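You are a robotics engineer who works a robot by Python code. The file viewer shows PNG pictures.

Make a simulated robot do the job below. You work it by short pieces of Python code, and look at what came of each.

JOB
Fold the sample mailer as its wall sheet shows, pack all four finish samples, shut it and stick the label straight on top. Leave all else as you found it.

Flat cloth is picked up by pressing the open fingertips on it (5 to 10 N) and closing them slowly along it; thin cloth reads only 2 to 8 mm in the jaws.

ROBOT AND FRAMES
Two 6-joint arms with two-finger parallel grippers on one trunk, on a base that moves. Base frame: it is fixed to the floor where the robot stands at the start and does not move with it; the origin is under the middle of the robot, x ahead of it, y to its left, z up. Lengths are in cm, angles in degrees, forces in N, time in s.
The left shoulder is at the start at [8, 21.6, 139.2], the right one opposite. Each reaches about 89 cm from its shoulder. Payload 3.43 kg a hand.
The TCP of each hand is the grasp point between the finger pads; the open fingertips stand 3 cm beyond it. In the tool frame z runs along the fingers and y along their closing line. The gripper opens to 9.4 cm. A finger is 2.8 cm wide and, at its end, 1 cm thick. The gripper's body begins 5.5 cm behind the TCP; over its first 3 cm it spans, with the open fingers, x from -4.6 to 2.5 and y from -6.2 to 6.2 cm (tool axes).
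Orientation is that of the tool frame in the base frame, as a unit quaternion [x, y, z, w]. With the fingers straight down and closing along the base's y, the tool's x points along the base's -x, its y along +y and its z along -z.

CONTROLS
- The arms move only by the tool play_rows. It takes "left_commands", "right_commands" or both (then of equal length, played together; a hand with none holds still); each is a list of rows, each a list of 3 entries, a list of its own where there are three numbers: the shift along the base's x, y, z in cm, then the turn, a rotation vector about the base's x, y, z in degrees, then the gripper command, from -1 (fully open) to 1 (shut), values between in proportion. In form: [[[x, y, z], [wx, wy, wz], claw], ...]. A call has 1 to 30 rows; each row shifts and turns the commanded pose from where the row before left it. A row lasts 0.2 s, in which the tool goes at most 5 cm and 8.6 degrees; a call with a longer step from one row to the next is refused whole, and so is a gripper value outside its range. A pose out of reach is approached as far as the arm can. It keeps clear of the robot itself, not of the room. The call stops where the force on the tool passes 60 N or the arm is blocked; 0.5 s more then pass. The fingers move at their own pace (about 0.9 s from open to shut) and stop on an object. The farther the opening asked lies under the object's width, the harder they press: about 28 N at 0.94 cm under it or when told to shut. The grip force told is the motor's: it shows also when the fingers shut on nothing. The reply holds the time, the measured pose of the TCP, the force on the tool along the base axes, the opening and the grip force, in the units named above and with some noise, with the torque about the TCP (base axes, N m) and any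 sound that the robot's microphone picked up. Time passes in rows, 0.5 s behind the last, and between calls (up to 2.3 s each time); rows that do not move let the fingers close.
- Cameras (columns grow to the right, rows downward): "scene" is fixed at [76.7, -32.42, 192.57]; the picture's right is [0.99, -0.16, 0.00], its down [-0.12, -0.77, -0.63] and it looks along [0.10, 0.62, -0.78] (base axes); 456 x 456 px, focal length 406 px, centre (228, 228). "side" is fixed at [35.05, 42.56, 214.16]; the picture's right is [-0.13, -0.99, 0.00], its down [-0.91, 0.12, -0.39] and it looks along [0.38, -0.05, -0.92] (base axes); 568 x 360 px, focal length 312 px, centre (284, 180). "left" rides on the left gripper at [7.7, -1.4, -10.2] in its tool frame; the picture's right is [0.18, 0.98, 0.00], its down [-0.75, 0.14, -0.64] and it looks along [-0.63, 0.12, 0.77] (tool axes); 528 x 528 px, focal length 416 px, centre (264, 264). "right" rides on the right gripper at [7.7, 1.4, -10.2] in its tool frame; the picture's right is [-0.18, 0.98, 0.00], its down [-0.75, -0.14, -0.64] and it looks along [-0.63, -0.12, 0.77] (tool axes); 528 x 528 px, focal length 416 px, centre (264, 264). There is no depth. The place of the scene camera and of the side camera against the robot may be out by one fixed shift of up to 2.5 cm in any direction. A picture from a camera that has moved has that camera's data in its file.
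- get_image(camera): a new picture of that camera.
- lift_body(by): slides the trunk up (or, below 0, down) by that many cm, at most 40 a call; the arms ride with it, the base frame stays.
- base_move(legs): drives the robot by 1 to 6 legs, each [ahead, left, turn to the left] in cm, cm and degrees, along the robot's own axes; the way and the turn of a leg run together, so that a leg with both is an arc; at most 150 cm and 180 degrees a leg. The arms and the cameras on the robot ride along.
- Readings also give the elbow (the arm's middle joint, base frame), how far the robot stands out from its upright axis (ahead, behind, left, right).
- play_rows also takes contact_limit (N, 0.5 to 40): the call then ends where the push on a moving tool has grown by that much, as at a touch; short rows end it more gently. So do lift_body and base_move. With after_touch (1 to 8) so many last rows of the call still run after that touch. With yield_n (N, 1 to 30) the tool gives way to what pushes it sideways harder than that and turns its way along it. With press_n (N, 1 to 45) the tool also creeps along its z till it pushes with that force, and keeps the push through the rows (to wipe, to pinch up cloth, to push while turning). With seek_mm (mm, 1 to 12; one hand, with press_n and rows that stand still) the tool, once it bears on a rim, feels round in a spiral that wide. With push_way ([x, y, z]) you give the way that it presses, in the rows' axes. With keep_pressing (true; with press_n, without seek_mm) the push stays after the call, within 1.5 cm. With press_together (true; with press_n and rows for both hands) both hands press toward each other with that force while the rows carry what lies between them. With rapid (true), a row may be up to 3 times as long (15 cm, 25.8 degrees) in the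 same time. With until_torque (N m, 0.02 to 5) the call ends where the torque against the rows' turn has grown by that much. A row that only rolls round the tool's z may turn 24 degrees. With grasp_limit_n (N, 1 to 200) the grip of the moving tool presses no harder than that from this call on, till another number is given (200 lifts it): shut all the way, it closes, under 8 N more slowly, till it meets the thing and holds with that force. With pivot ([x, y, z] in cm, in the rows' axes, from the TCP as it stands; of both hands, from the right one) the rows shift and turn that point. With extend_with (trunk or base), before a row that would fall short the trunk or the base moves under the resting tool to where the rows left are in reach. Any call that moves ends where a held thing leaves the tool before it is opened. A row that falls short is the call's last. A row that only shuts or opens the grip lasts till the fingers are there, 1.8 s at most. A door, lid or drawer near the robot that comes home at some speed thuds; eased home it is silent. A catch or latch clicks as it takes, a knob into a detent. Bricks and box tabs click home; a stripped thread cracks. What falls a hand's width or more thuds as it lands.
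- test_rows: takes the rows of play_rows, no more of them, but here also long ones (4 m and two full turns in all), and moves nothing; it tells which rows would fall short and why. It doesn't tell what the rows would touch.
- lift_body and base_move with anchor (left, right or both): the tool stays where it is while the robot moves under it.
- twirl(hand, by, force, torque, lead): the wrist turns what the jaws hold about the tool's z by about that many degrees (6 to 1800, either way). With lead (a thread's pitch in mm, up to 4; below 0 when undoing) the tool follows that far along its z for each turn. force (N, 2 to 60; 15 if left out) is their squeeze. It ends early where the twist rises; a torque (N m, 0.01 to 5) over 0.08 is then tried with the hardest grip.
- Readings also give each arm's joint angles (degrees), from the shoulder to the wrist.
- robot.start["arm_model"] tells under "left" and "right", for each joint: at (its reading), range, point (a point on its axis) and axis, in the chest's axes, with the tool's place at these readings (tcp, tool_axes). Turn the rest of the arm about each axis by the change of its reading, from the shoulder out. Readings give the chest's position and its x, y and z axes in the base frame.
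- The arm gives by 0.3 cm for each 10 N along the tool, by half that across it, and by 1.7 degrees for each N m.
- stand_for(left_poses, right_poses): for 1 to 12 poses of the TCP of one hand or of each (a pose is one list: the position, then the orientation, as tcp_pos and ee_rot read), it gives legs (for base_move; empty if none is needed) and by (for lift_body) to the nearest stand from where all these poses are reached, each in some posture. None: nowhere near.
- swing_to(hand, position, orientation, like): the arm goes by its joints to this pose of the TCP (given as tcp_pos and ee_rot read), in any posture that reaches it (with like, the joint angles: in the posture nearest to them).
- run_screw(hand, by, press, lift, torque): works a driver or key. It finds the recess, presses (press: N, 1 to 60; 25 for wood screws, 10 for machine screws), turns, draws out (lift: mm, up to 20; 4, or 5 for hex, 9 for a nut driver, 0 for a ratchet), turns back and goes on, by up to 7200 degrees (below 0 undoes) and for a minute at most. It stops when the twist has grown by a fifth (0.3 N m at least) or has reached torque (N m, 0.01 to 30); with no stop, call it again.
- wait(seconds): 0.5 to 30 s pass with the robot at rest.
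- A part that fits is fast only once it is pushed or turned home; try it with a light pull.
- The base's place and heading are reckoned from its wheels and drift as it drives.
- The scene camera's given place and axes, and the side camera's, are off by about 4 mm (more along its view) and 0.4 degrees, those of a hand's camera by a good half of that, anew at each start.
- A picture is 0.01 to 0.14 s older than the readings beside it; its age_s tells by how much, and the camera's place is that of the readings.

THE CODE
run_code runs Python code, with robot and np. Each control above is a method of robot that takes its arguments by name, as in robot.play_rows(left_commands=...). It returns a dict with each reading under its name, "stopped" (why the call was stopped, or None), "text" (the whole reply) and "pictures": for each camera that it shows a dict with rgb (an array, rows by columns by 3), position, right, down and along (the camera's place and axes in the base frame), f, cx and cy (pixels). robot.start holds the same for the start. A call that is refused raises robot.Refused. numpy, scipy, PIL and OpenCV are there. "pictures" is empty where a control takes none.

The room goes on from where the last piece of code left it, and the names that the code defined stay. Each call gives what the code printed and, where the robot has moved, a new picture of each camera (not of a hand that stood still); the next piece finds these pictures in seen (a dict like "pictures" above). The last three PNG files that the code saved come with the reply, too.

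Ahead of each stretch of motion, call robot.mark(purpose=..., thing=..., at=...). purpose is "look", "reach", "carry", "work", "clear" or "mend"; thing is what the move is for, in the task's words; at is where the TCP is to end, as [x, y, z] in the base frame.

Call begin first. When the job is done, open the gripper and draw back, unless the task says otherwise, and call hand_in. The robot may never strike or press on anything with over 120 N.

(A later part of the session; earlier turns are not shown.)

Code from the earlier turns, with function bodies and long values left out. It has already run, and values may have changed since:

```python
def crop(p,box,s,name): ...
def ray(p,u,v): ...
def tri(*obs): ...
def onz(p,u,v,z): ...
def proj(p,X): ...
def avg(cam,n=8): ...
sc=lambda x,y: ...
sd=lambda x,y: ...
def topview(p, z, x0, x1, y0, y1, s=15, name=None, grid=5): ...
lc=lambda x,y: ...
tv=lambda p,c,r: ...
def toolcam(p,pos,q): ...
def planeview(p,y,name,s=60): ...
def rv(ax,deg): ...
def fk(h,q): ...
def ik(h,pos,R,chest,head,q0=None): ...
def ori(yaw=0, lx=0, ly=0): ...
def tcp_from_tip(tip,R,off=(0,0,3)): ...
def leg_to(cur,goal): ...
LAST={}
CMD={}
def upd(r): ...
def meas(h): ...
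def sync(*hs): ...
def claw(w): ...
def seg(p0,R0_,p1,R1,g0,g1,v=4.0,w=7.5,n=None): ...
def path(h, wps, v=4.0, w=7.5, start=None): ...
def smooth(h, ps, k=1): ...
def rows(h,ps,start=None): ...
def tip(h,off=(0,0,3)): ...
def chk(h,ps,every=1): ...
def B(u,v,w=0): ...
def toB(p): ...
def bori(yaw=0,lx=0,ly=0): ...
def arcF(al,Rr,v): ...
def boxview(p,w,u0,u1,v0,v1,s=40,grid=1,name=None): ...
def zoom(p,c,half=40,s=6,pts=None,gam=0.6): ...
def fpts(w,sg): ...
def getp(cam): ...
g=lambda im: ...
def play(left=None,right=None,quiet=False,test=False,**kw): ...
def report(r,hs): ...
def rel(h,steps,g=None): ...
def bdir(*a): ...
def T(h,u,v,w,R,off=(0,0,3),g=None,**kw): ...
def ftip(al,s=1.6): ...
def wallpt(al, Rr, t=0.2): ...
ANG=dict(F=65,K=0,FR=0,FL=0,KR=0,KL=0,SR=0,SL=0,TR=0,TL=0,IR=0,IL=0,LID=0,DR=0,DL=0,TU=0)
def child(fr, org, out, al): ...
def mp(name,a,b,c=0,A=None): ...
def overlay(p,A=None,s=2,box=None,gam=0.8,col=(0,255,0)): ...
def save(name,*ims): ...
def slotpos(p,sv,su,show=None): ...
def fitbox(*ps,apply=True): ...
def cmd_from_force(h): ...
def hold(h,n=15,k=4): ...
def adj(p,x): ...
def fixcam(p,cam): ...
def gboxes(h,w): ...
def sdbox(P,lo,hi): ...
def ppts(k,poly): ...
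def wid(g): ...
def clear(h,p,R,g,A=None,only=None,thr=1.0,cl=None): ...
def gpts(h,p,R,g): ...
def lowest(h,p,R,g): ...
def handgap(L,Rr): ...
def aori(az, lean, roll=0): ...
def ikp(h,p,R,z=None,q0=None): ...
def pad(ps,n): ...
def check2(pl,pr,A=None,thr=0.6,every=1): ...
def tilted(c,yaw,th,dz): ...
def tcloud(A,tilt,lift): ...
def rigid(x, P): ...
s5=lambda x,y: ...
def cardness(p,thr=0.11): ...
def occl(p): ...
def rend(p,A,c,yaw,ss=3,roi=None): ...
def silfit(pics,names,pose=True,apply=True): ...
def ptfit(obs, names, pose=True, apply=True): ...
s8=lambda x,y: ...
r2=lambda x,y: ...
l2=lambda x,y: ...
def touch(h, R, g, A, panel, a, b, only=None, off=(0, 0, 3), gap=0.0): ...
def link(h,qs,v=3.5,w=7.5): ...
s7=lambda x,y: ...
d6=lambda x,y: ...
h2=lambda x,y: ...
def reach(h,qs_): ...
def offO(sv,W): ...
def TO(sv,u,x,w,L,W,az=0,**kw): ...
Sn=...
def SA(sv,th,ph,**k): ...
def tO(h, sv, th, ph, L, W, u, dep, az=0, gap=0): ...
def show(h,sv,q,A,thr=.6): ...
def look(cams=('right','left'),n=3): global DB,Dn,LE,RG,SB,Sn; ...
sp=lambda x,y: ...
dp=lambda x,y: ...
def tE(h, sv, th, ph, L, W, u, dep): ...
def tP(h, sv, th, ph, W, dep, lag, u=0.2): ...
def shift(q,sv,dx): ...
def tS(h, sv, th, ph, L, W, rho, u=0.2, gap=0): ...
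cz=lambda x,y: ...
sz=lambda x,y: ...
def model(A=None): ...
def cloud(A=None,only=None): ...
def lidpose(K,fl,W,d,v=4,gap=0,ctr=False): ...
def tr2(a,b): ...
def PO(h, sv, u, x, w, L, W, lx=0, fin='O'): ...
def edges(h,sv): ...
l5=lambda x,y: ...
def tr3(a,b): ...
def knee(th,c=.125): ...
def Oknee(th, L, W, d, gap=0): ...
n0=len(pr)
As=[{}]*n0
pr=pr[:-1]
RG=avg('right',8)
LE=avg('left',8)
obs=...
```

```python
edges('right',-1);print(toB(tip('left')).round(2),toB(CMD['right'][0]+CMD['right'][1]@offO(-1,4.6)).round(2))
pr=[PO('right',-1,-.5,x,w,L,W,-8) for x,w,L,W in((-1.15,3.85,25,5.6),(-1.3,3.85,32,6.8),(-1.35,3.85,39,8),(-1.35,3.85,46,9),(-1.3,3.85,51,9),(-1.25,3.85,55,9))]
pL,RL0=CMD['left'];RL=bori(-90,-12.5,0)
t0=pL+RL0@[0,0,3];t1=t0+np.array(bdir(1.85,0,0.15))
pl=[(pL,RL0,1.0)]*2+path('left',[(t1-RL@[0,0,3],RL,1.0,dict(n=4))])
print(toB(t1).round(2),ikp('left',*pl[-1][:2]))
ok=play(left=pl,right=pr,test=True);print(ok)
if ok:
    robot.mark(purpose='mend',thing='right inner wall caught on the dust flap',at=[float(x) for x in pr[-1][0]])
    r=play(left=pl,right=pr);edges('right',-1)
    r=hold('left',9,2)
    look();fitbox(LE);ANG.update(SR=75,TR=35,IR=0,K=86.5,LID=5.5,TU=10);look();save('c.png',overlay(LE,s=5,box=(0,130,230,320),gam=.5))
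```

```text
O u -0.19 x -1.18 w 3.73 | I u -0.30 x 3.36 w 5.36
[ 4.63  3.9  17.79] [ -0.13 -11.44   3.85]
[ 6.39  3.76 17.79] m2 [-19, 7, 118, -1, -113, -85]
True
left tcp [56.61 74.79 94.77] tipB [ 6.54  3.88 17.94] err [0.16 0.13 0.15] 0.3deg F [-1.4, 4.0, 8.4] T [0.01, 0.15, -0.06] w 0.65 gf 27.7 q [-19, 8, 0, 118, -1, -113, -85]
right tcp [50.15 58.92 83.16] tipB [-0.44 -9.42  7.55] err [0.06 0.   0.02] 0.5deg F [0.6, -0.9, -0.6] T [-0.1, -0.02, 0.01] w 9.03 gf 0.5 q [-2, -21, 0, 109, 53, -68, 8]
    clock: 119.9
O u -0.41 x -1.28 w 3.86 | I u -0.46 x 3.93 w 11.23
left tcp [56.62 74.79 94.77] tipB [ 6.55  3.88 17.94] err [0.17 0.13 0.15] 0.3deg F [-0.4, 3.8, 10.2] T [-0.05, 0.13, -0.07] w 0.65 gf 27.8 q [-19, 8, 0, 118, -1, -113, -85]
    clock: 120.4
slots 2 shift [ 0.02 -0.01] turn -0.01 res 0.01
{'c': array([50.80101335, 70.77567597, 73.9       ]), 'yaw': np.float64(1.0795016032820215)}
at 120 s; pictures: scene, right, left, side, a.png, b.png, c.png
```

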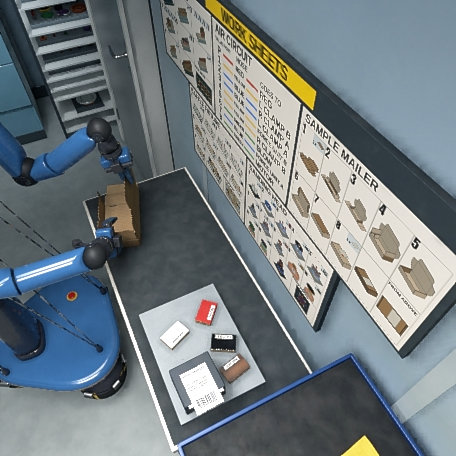

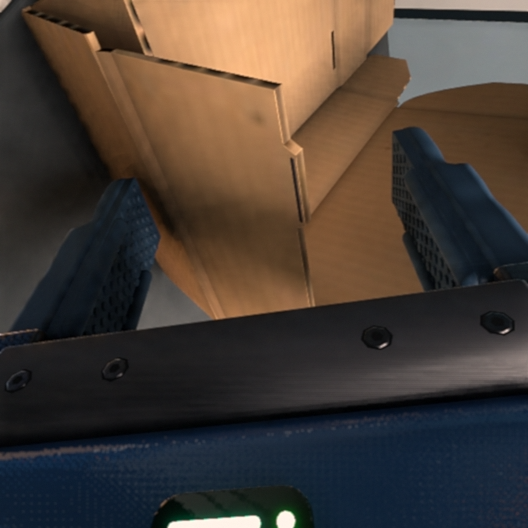

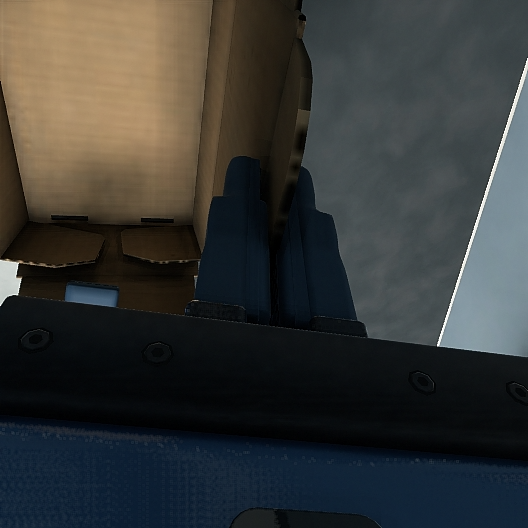

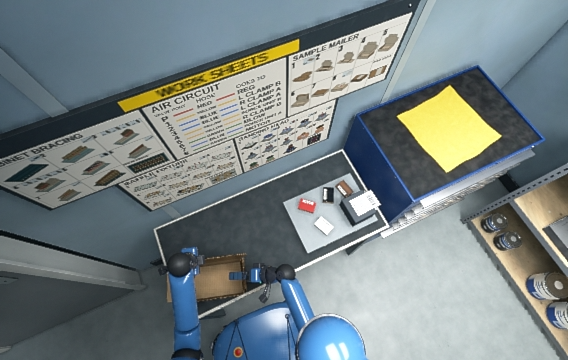

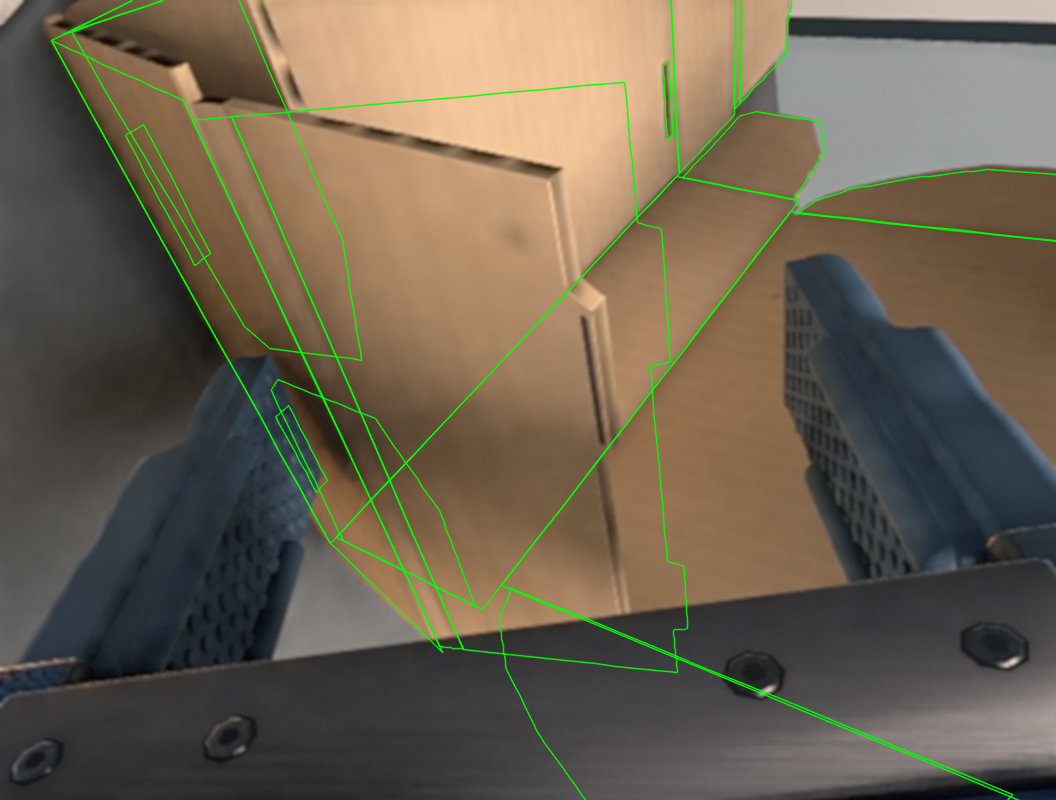

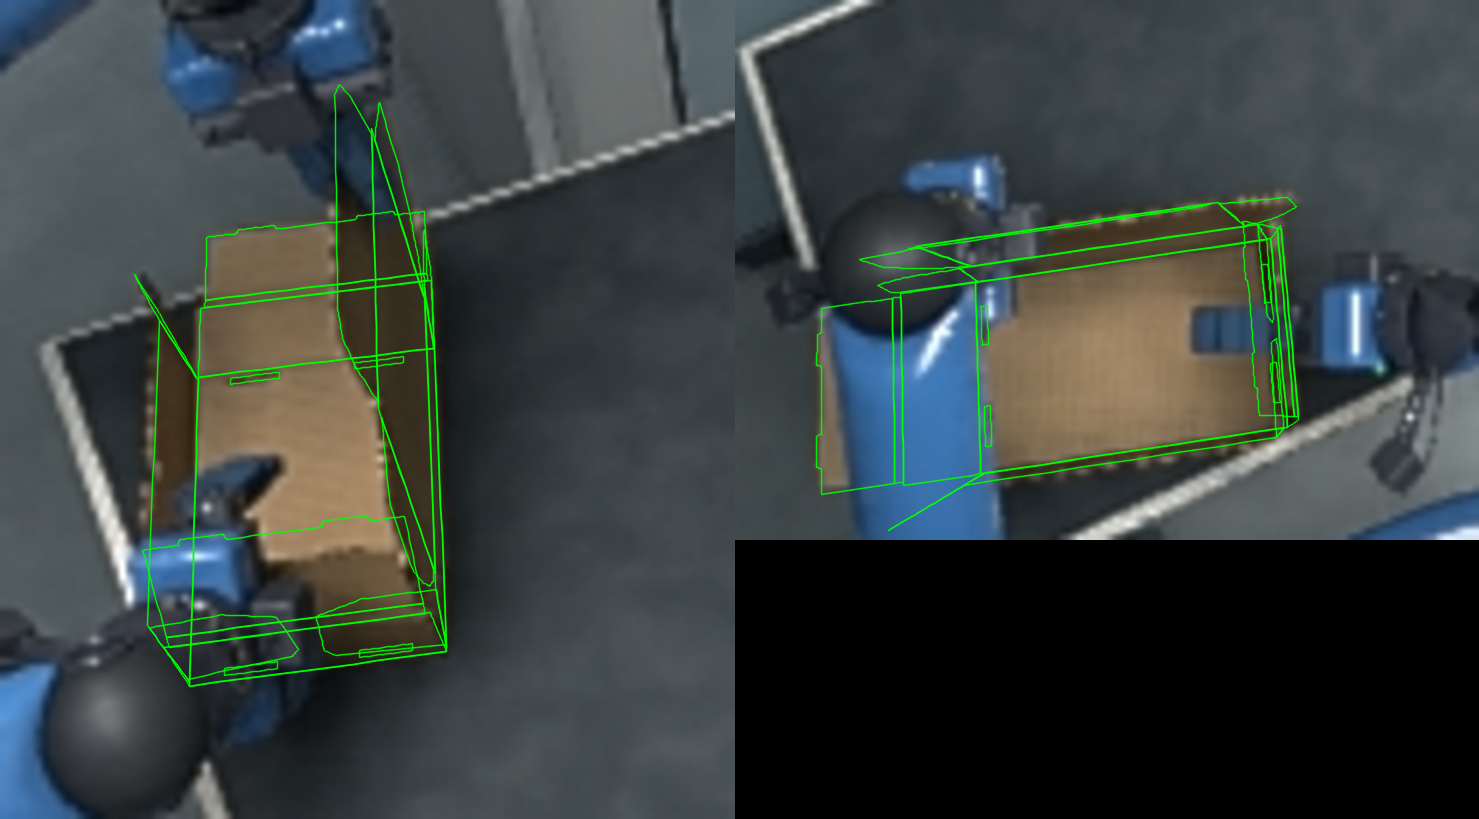

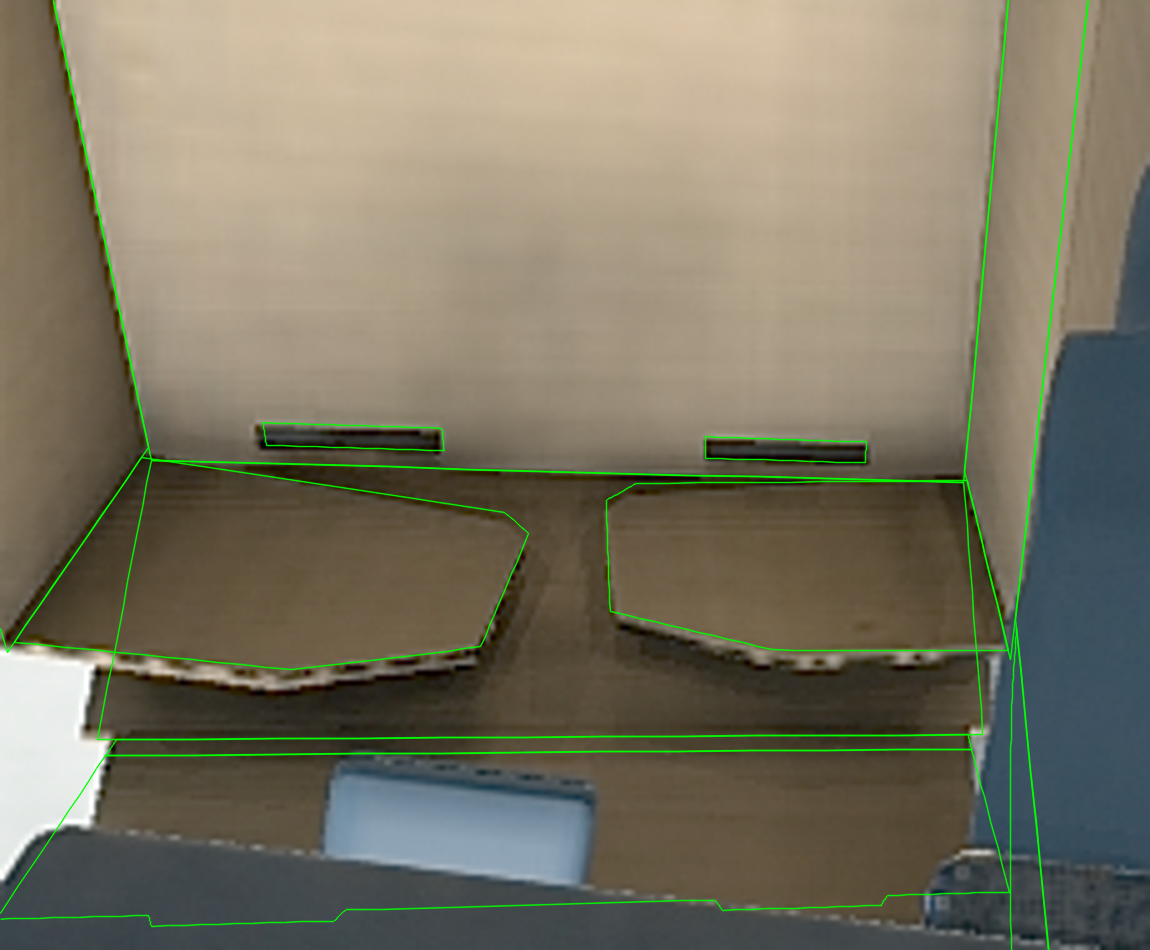

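```python
ANG.update(SR=75,TR=20,IR=0,F=77)
obs=[(RG,h2(548,180),'IR',(-6.3,5.1,-.125)),(RG,h2(172,66),'SR',(-6.72,5.35,-.125)),(RG,h2(618,610),'IR',(-6,5.1,-.125),(6,5.1,-.125)),(LE,l5(85,735),'SR',(-6.72,5.35,.125))]
ptfit(obs,['SR','TR'],pose=False)
save('a.png',overlay(RG,s=2,box=(0,0,528,400),gam=.7))
def two(h,sv,O,I,u=-.5,lx=-8):
    d=np.array(I)-O;W=float(np.linalg.norm(d));L=float(np.degrees(np.arctan2(d[1],d[0])));return PO(h,sv,u,O[0],O[1],L,W,lx),L,W
def ptO(th,r): t=np.radians(th);return np.array([-r*np.cos(t)-.125*np.sin(t),r*np.sin(t)-.125-.125*np.cos(t)])
def ptI(th,psi,rho,off=.25): t=np.radians(th);p=np.radians(psi);k=np.array([-5.35*np.cos(t),5.35*np.sin(t)-.125]);return k+rho*np.array([-np.cos(p),np.sin(p)])+off*np.array([-np.sin(p),-np.cos(p)])
ph0=ANG['TR'];pr=[];As=[]
for th,L,W in((83,61,9),(91,67,8.8),(97,72,8),(98,74,7),(98,74,6.2)):
    pr.append(PO('right',-1,-.5,*ptO(th,4.15),L,W,-8));As.append(dict(SR=th,TR=ph0))
for th,psi,rho in((98,98+ph0,4.75),(97,125,4.7),(96,133,4.7),(95,141,4.65),(94,149,4.6),(93,157,4.55),(92,165,4.5),(91,173,4.4),(90,181,4.3),(90,188,4.2)):
    q,L,W=two('right',-1,ptO(th,4.15),ptI(th,psi,rho));pr.append(q);As.append(dict(SR=th,TR=psi-th))
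for q,A in zip(pr,As):
    o=toB(q[0]+q[1]@offO(-1,wid(q[2])));i=toB(q[0]+q[1]@offO(1,wid(q[2])))
    print('O %.1f %.1f I %.1f %.1f W %.1f'%(10.75+o[1],o[2],10.75+i[1],i[2],wid(q[2])),[c for c in clear('right',*q,A=A,thr=.8) if c[1] not in('FR','KR','SR')][:4])
check2(None,pr,thr=-1);print(np.round([np.linalg.norm(a[1]) for a in rows('right',pr)],1));print(play(right=pr,test=True))
```

```text
fit [-0.  0. -0.] {'SR': 76.0, 'TR': 12.1} max res 3.5
{'c': array([50.79947434, 70.77576396, 73.9       ]), 'yaw': np.float64(1.0791441986379102)}
O -0.6 4.0 I 3.7 11.9 W 9.0 []
O -0.1 4.0 I 3.4 12.1 W 8.8 []
O 0.4 4.0 I 2.9 11.6 W 8.0 []
O 0.5 4.0 I 2.4 10.7 W 7.0 [(0.12, 'IR', 'fp')]
O 0.5 4.0 I 2.2 10.0 W 6.2 [(0.02, 'IR', 'fp')]
O 0.5 4.0 I 2.1 9.7 W 6.0 [(-0.04, 'IR', 'fp')]
O 0.4 4.0 I 3.1 9.2 W 5.9 [(-0.04, 'IR', 'fp')]
O 0.3 4.0 I 3.6 8.8 W 5.8 [(-0.04, 'IR', 'fp')]
O 0.2 4.0 I 3.9 8.3 W 5.7 [(-0.02, 'IR', 'fp')]
O 0.2 4.0 I 4.2 7.8 W 5.5 [(-0.01, 'IR', 'fp')]
O 0.1 4.0 I 4.4 7.2 W 5.3 [(-0.02, 'IR', 'fp')]
O 0.0 4.0 I 4.5 6.6 W 5.2 [(-0.04, 'IR', 'fp'), (0.71, 'TR', 'fm')]
O -0.1 4.0 I 4.4 6.0 W 4.9 [(-0.01, 'IR', 'fp'), (0.58, 'TR', 'fm')]
O -0.1 4.0 I 4.3 5.4 W 4.6 [(-0.01, 'IR', 'fp'), (0.44, 'TR', 'fm')]
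O -0.1 4.0 I 4.2 4.9 W 4.4 [(-0.02, 'IR', 'fp'), (0.32, 'TR', 'fm')]
hand gap min 7.2
right n 15 max err 0.00 min margin 27 [-32.  -9.   0. 111.   2. -88.  46.]
[ 6.   6.   5.   2.   0.   0.5 11.6  6.2  6.2  6.3  6.4  6.5  6.5  6.6
  5.9]
True
at 120 s; pictures: scene, side, a.png
```

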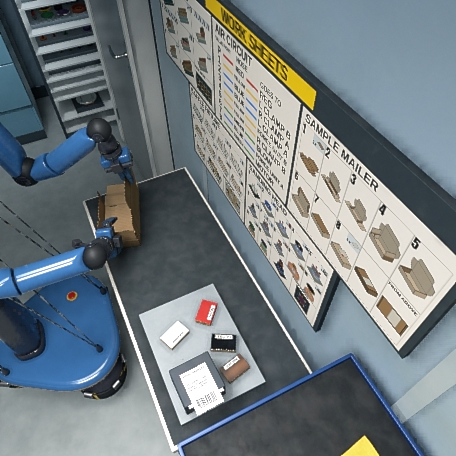

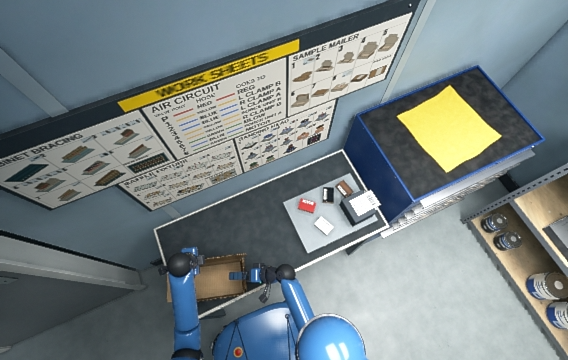

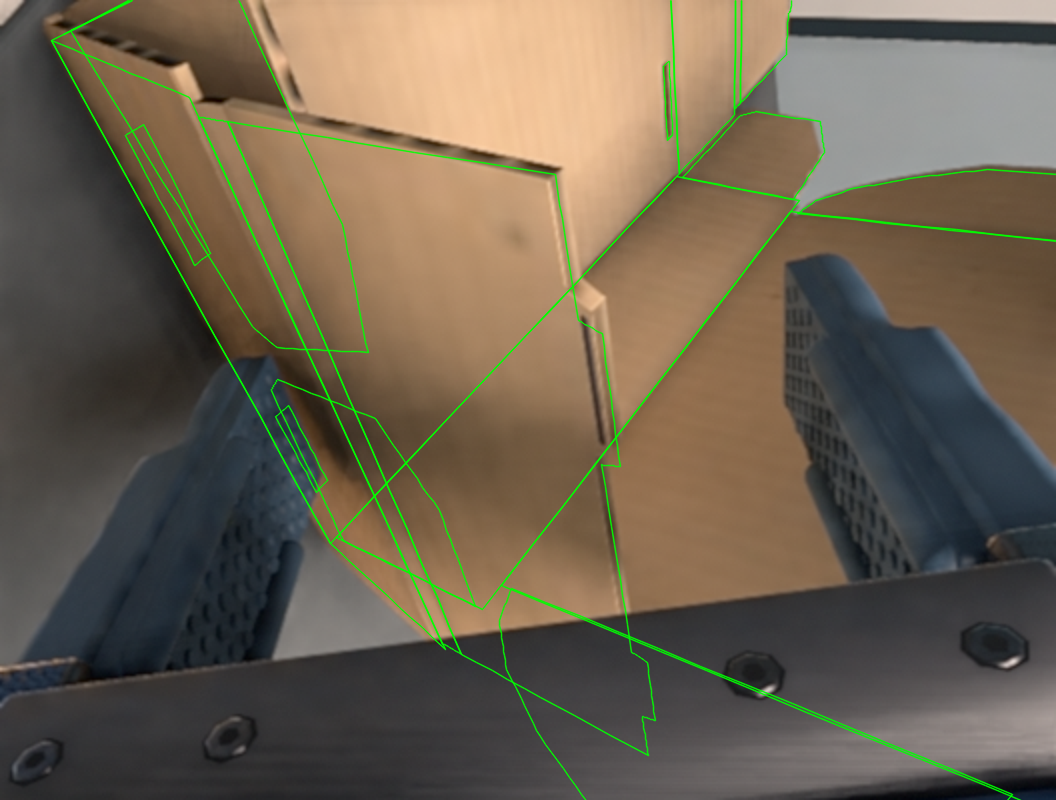

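```python
ph0=12;pr=[];As=[]
for th,L,W in((82,62,9),(89,69,9),(96,75,8.8),(100,79,8.1),(100,80,7.1),(100,80,6.2),(100,79,5.9)):
    pr.append(PO('right',-1,-.5,*ptO(th,4.15),L,W,-8));As.append(dict(SR=th,TR=ph0))
for q,A in zip(pr,As):
    print([c for c in clear('right',*q,A=A,thr=1.2) if c[1] not in('FR','KR','SR')][:4],lowest('right',*q))
ok=play(right=pr,test=True);print(ok)
if ok:
    robot.mark(purpose='work',thing='right side wall of the mailer',at=[float(x) for x in pr[-1][0]])
    r=play(right=pr);edges('right',-1);print(LAST['left_force'])
    ANG.update(SR=100,FR=103,KR=103);look()
```

```text
[(0.99, 'TR', 'fm')] {'fp': 11.8, 'fm': 3.0, 'body': 6.3, 'cam': 12.4}
[(1.14, 'TR', 'fm')] {'fp': 12.4, 'fm': 3.0, 'body': 5.3, 'cam': 11.5}
[(1.2, 'TR', 'fm')] {'fp': 12.5, 'fm': 3.0, 'body': 4.4, 'cam': 10.4}
[(1.18, 'TR', 'fm')] {'fp': 11.9, 'fm': 2.9, 'body': 3.4, 'cam': 9.4}
[(1.04, 'IR', 'fp'), (1.18, 'TR', 'fm')] {'fp': 10.9, 'fm': 2.9, 'body': 2.8, 'cam': 8.7}
[(0.86, 'IR', 'fp'), (1.18, 'TR', 'fm')] {'fp': 10.1, 'fm': 2.9, 'body': 2.3, 'cam': 8.3}
[(0.69, 'IR', 'fp'), (1.18, 'TR', 'fm')] {'fp': 9.7, 'fm': 2.9, 'body': 2.3, 'cam': 8.3}
True
right tcp [49.97 57.9  81.19] tipB [-0.67 -9.94  6.72] err [-0.15 -0.35 -0.16] 0.4deg F [-2.8, -8.3, 0.4] T [-0.29, 0.12, 0.19] w 5.94 gf 0.1 q [9, -18, 0, 88, 84, -75, -19]
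    clock: 122.1
O u -0.66 x 0.24 w 3.81 | I u -0.68 x 1.38 w 9.63
[-1.1, 8.0, 9.7]
at 122 s; pictures: scene, right, side, a.png, c.png, b.png
```

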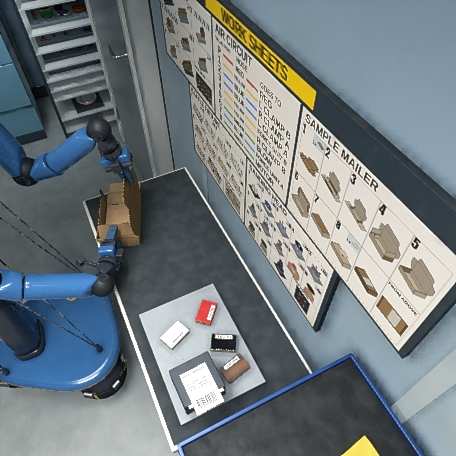

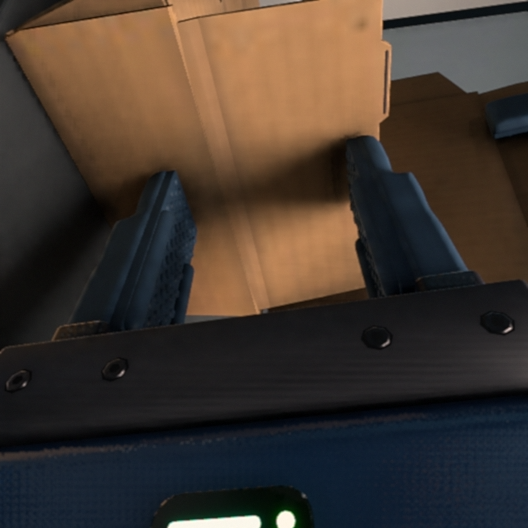

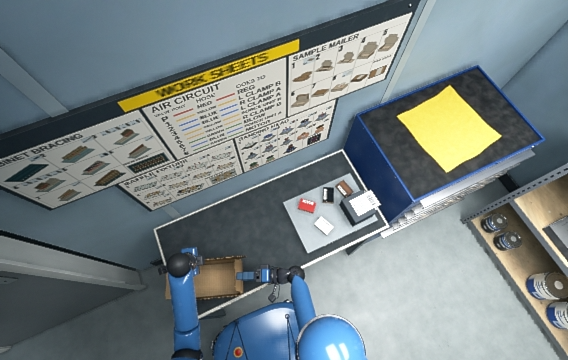

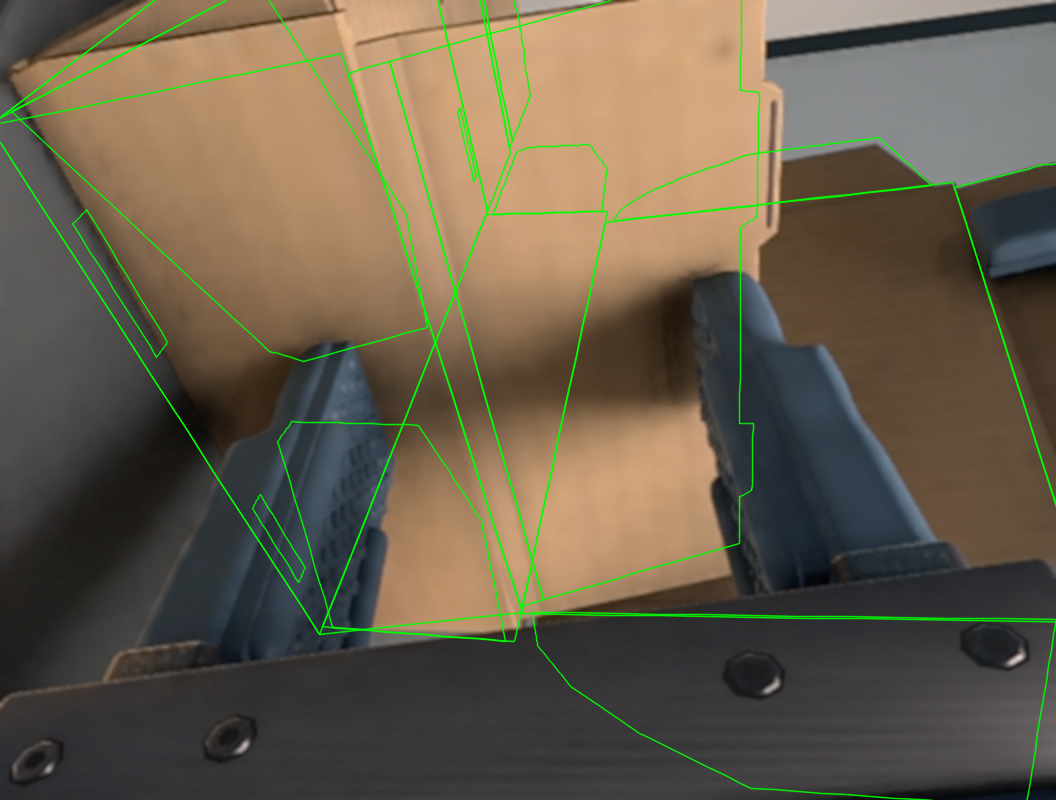

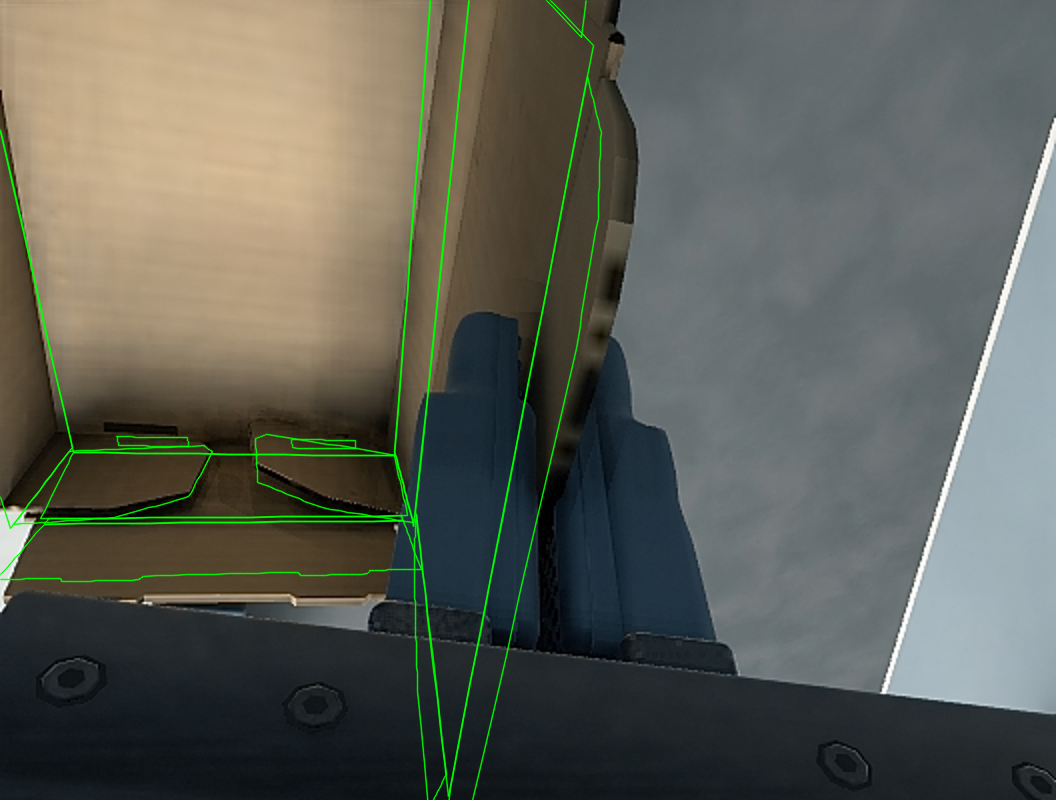

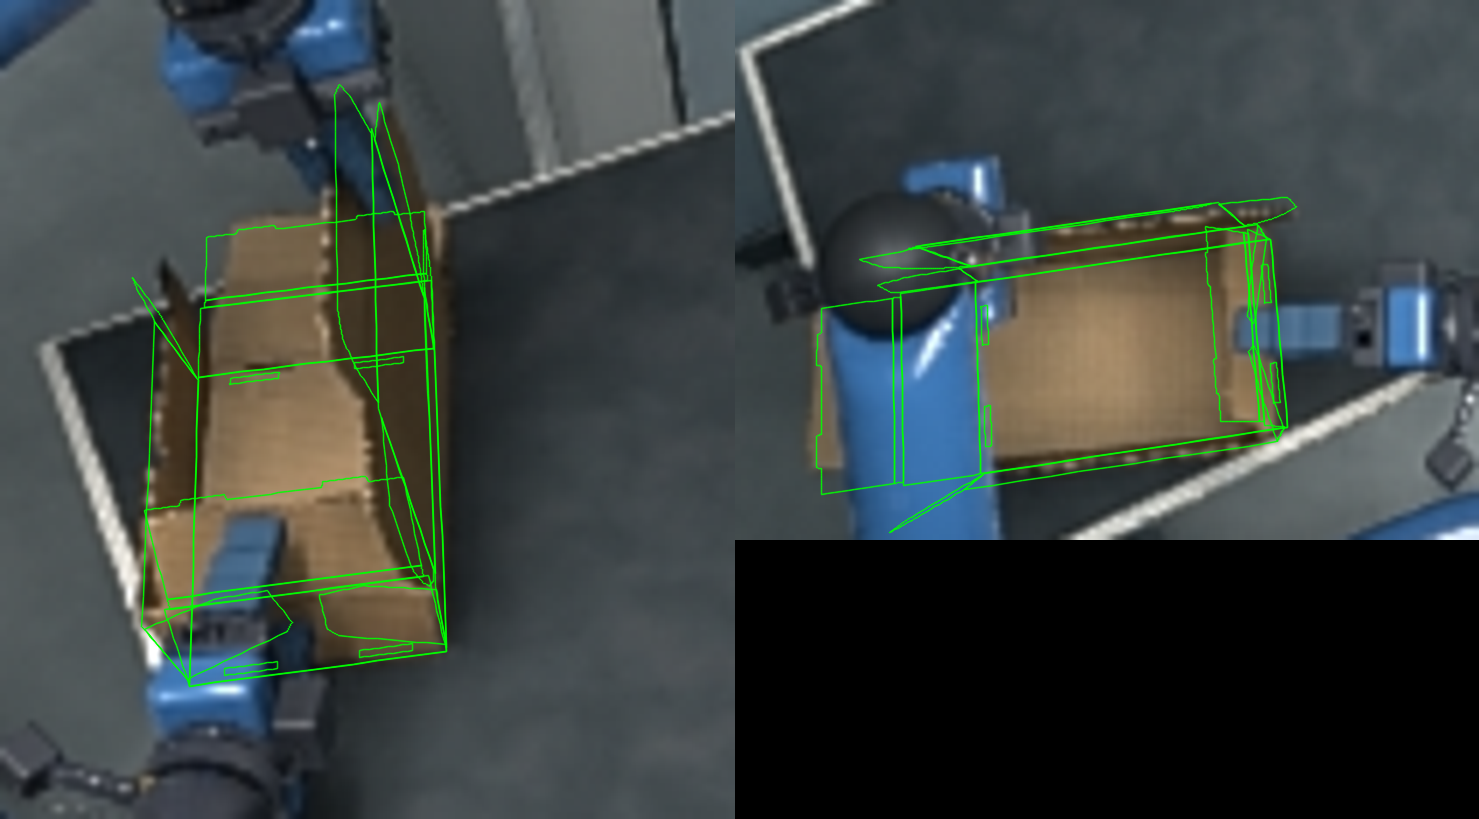

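```python
RG=avg('right',8);LE=avg('left',8)
ANG.update(SR=93,TR=12,FR=95,KR=95)
obs=[(LE,h2(141,428.5),'floor',(-10.15,-3.45,.125)),(LE,h2(440,10),'floor',(-10,6.43,.125),(10,6.43,.125)),(LE,h2(403,400),'floor',(-10,6.43,.125),(10,6.43,.125)),
(RG,h2(27,72),'SR',(-6.72,0,-.125)),(RG,h2(335,12),'SR',(-6.72,5.35,-.125)),(RG,h2(205,425),'SR',(-6,0,-.125),(6,0,-.125)),(RG,h2(512,630),'SR',(-6,5.35,-.125),(6,5.35,-.125)),(RG,h2(762,60),'IR',(-6,5.1,-.125),(6,5.1,-.125)),(LE,h2(5,597),'IR',(-6.3,5.1,.125)),(Sn,sp(266,366),'floor',(10.15,-3.45,0))]
ptfit(obs,['SR','TR'])
ANG.update(K=85,LID=9,TU=8)
look();edges('right',-1);print(toB(tip('left')))
```

```text
fit [ 0.27  0.74 -2.66] {'SR': 89.4, 'TR': 15.9} max res 3.1
{'c': array([51.0583641 , 71.51786176, 73.9       ]), 'yaw': np.float64(-1.5768286270311893)}
O u -0.41 x -0.53 w 3.81 | I u -0.48 x 0.61 w 9.63
[ 6.10650488  3.58309383 17.88932594]
at 122 s; pictures: a.png, c.png, b.png
```

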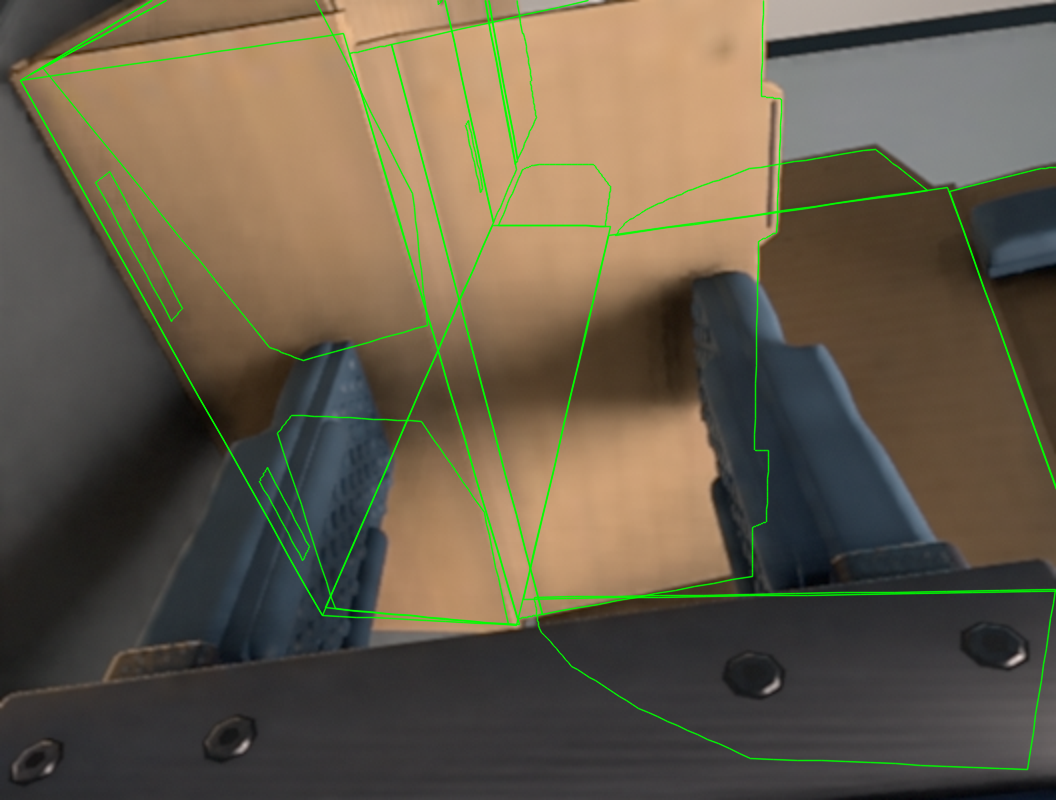

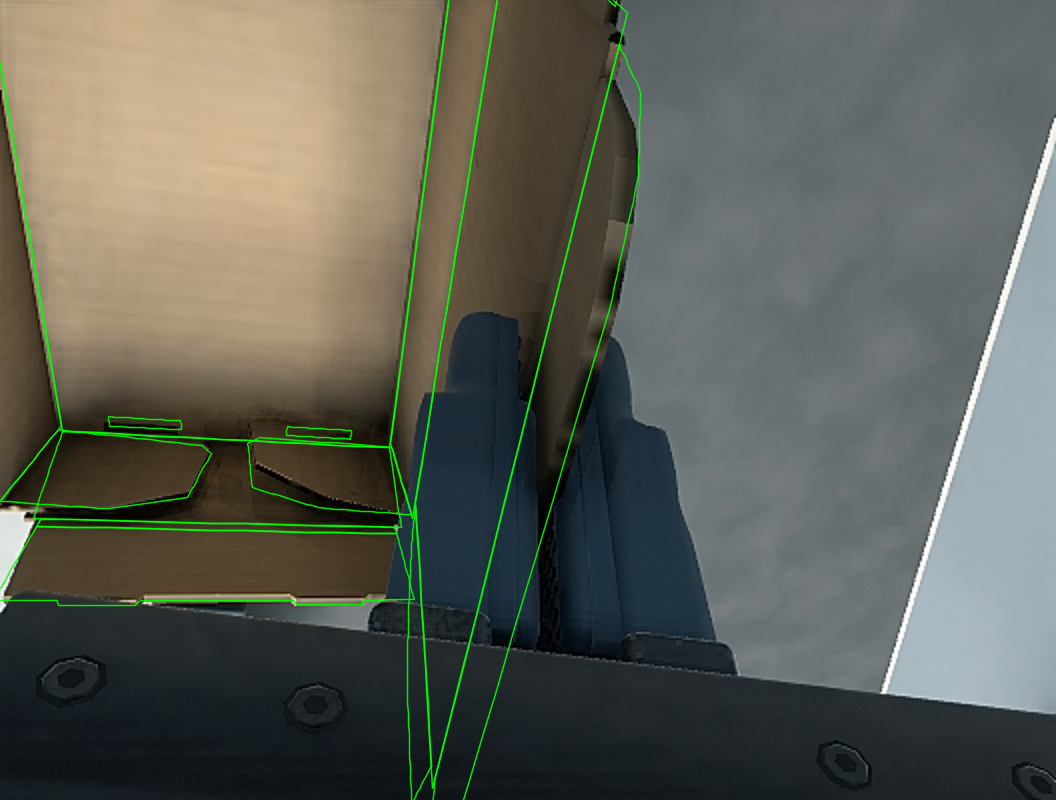

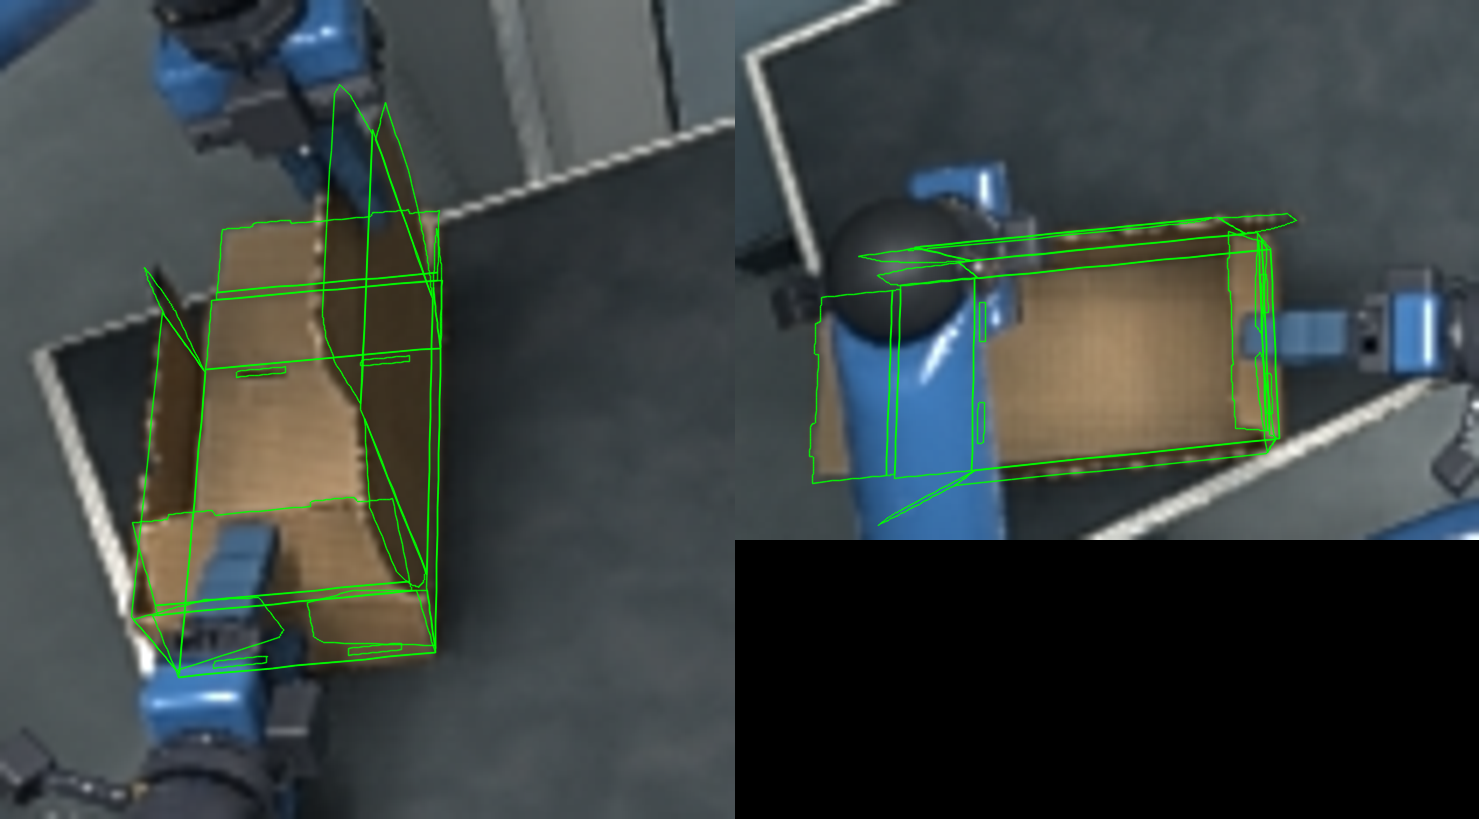

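```python
pr=[];As=[]
for psi,rho in((106,4.5),(114,4.55),(122,4.55),(130,4.55),(138,4.5),(146,4.5),(154,4.45),(162,4.4),(170,4.3),(178,4.2),(186,4.1),(194,4.0)):
    L0=np.clip(186-psi,0,90)*.9;O=np.array([-.22-.22*np.sin(np.radians(L0)),3.85-.5*max(0,psi-170)/24])
    q,L,W=two('right',-1,O,ptI(90,psi,rho),u=-.4);pr.append(q);As.append(dict(SR=90,TR=psi-90))
for q,A in zip(pr,As):
    o=toB(q[0]+q[1]@offO(-1,wid(q[2])));i=toB(q[0]+q[1]@offO(1,wid(q[2])))
    print('O %.1f %.1f I %.1f %.1f W %.1f'%(10.75+o[1],o[2],10.75+i[1],i[2],wid(q[2])),[c for c in clear('right',*q,A=A,thr=.8) if c[1] not in('FR','KR','TR')][:4])
check2(None,pr,thr=-1);print(np.round([np.linalg.norm(a[1]) for a in rows('right',pr)],1))
ok=play(right=pr,test=True)
if ok:
    robot.mark(purpose='work',thing='right inner wall of the mailer',at=[float(x) for x in pr[-1][0]])
    r=play(right=pr);edges('right',-1);print(LAST['left_force'])
    ANG.update(SR=90,TR=104,FR=90,KR=90);look();save('c.png',overlay(LE,False,s=5,box=(0,130,230,320),gam=.5))
```

```text
O -0.4 3.8 I 1.0 9.6 W 5.9 [(-0.03, 'IR', 'fp'), (0.15, 'SR', 'fm')]
O -0.4 3.8 I 1.6 9.5 W 6.0 [(-0.03, 'IR', 'fp'), (0.16, 'SR', 'fm')]
O -0.4 3.8 I 2.2 9.2 W 6.0 [(-0.03, 'IR', 'fp'), (0.17, 'SR', 'fm')]
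O -0.4 3.8 I 2.7 8.9 W 5.9 [(-0.03, 'IR', 'fp'), (0.17, 'SR', 'fm')]
O -0.4 3.8 I 3.2 8.4 W 5.8 [(-0.02, 'IR', 'fp'), (0.16, 'SR', 'fm')]
O -0.3 3.8 I 3.6 7.9 W 5.7 [(-0.02, 'IR', 'fp'), (0.14, 'SR', 'fm')]
O -0.3 3.8 I 3.9 7.4 W 5.5 [(-0.0, 'IR', 'fp'), (0.13, 'SR', 'fm')]
O -0.3 3.8 I 4.1 6.8 W 5.3 [(0.01, 'IR', 'fp'), (0.12, 'SR', 'fm')]
O -0.3 3.8 I 4.2 6.2 W 5.1 [(-0.01, 'IR', 'fp'), (0.11, 'SR', 'fm')]
O -0.2 3.7 I 4.2 5.6 W 4.8 [(0.01, 'IR', 'fp'), (0.09, 'SR', 'fm')]
O -0.2 3.5 I 4.1 5.0 W 4.6 [(0.04, 'SR', 'fm'), (0.05, 'IR', 'fp'), (0.77, 'SR', 'fm2')]
O -0.2 3.3 I 3.9 4.5 W 4.3 [(-0.0, 'IR', 'fp'), (0.09, 'SR', 'fm'), (0.62, 'SR', 'fm2')]
hand gap min 8.0
right n 12 max err 0.00 min margin 32 [-31. -10.   0. 110.   5. -83.  48.]
[3.9 6.  6.  6.  5.9 6.1 6.  6.1 6.1 4.3 4.1 4. ]
right tcp [49.69 61.68 80.89] tipB [-0.68 -9.09  4.12] err [-0.28 -0.18  0.2 ] 0.4deg F [0.0, -8.2, 9.1] T [-0.19, 0.12, 0.09] w 4.39 gf 2.7 q [-31, -11, 0, 111, 4, -83, 48]
    clock: 124.8
O u -0.66 x -0.46 w 3.55 | I u -0.69 x 3.78 w 4.70
[-0.2, 8.0, 9.4]
at 125 s; pictures: scene, right, side, a.png, b.png, c.png
```

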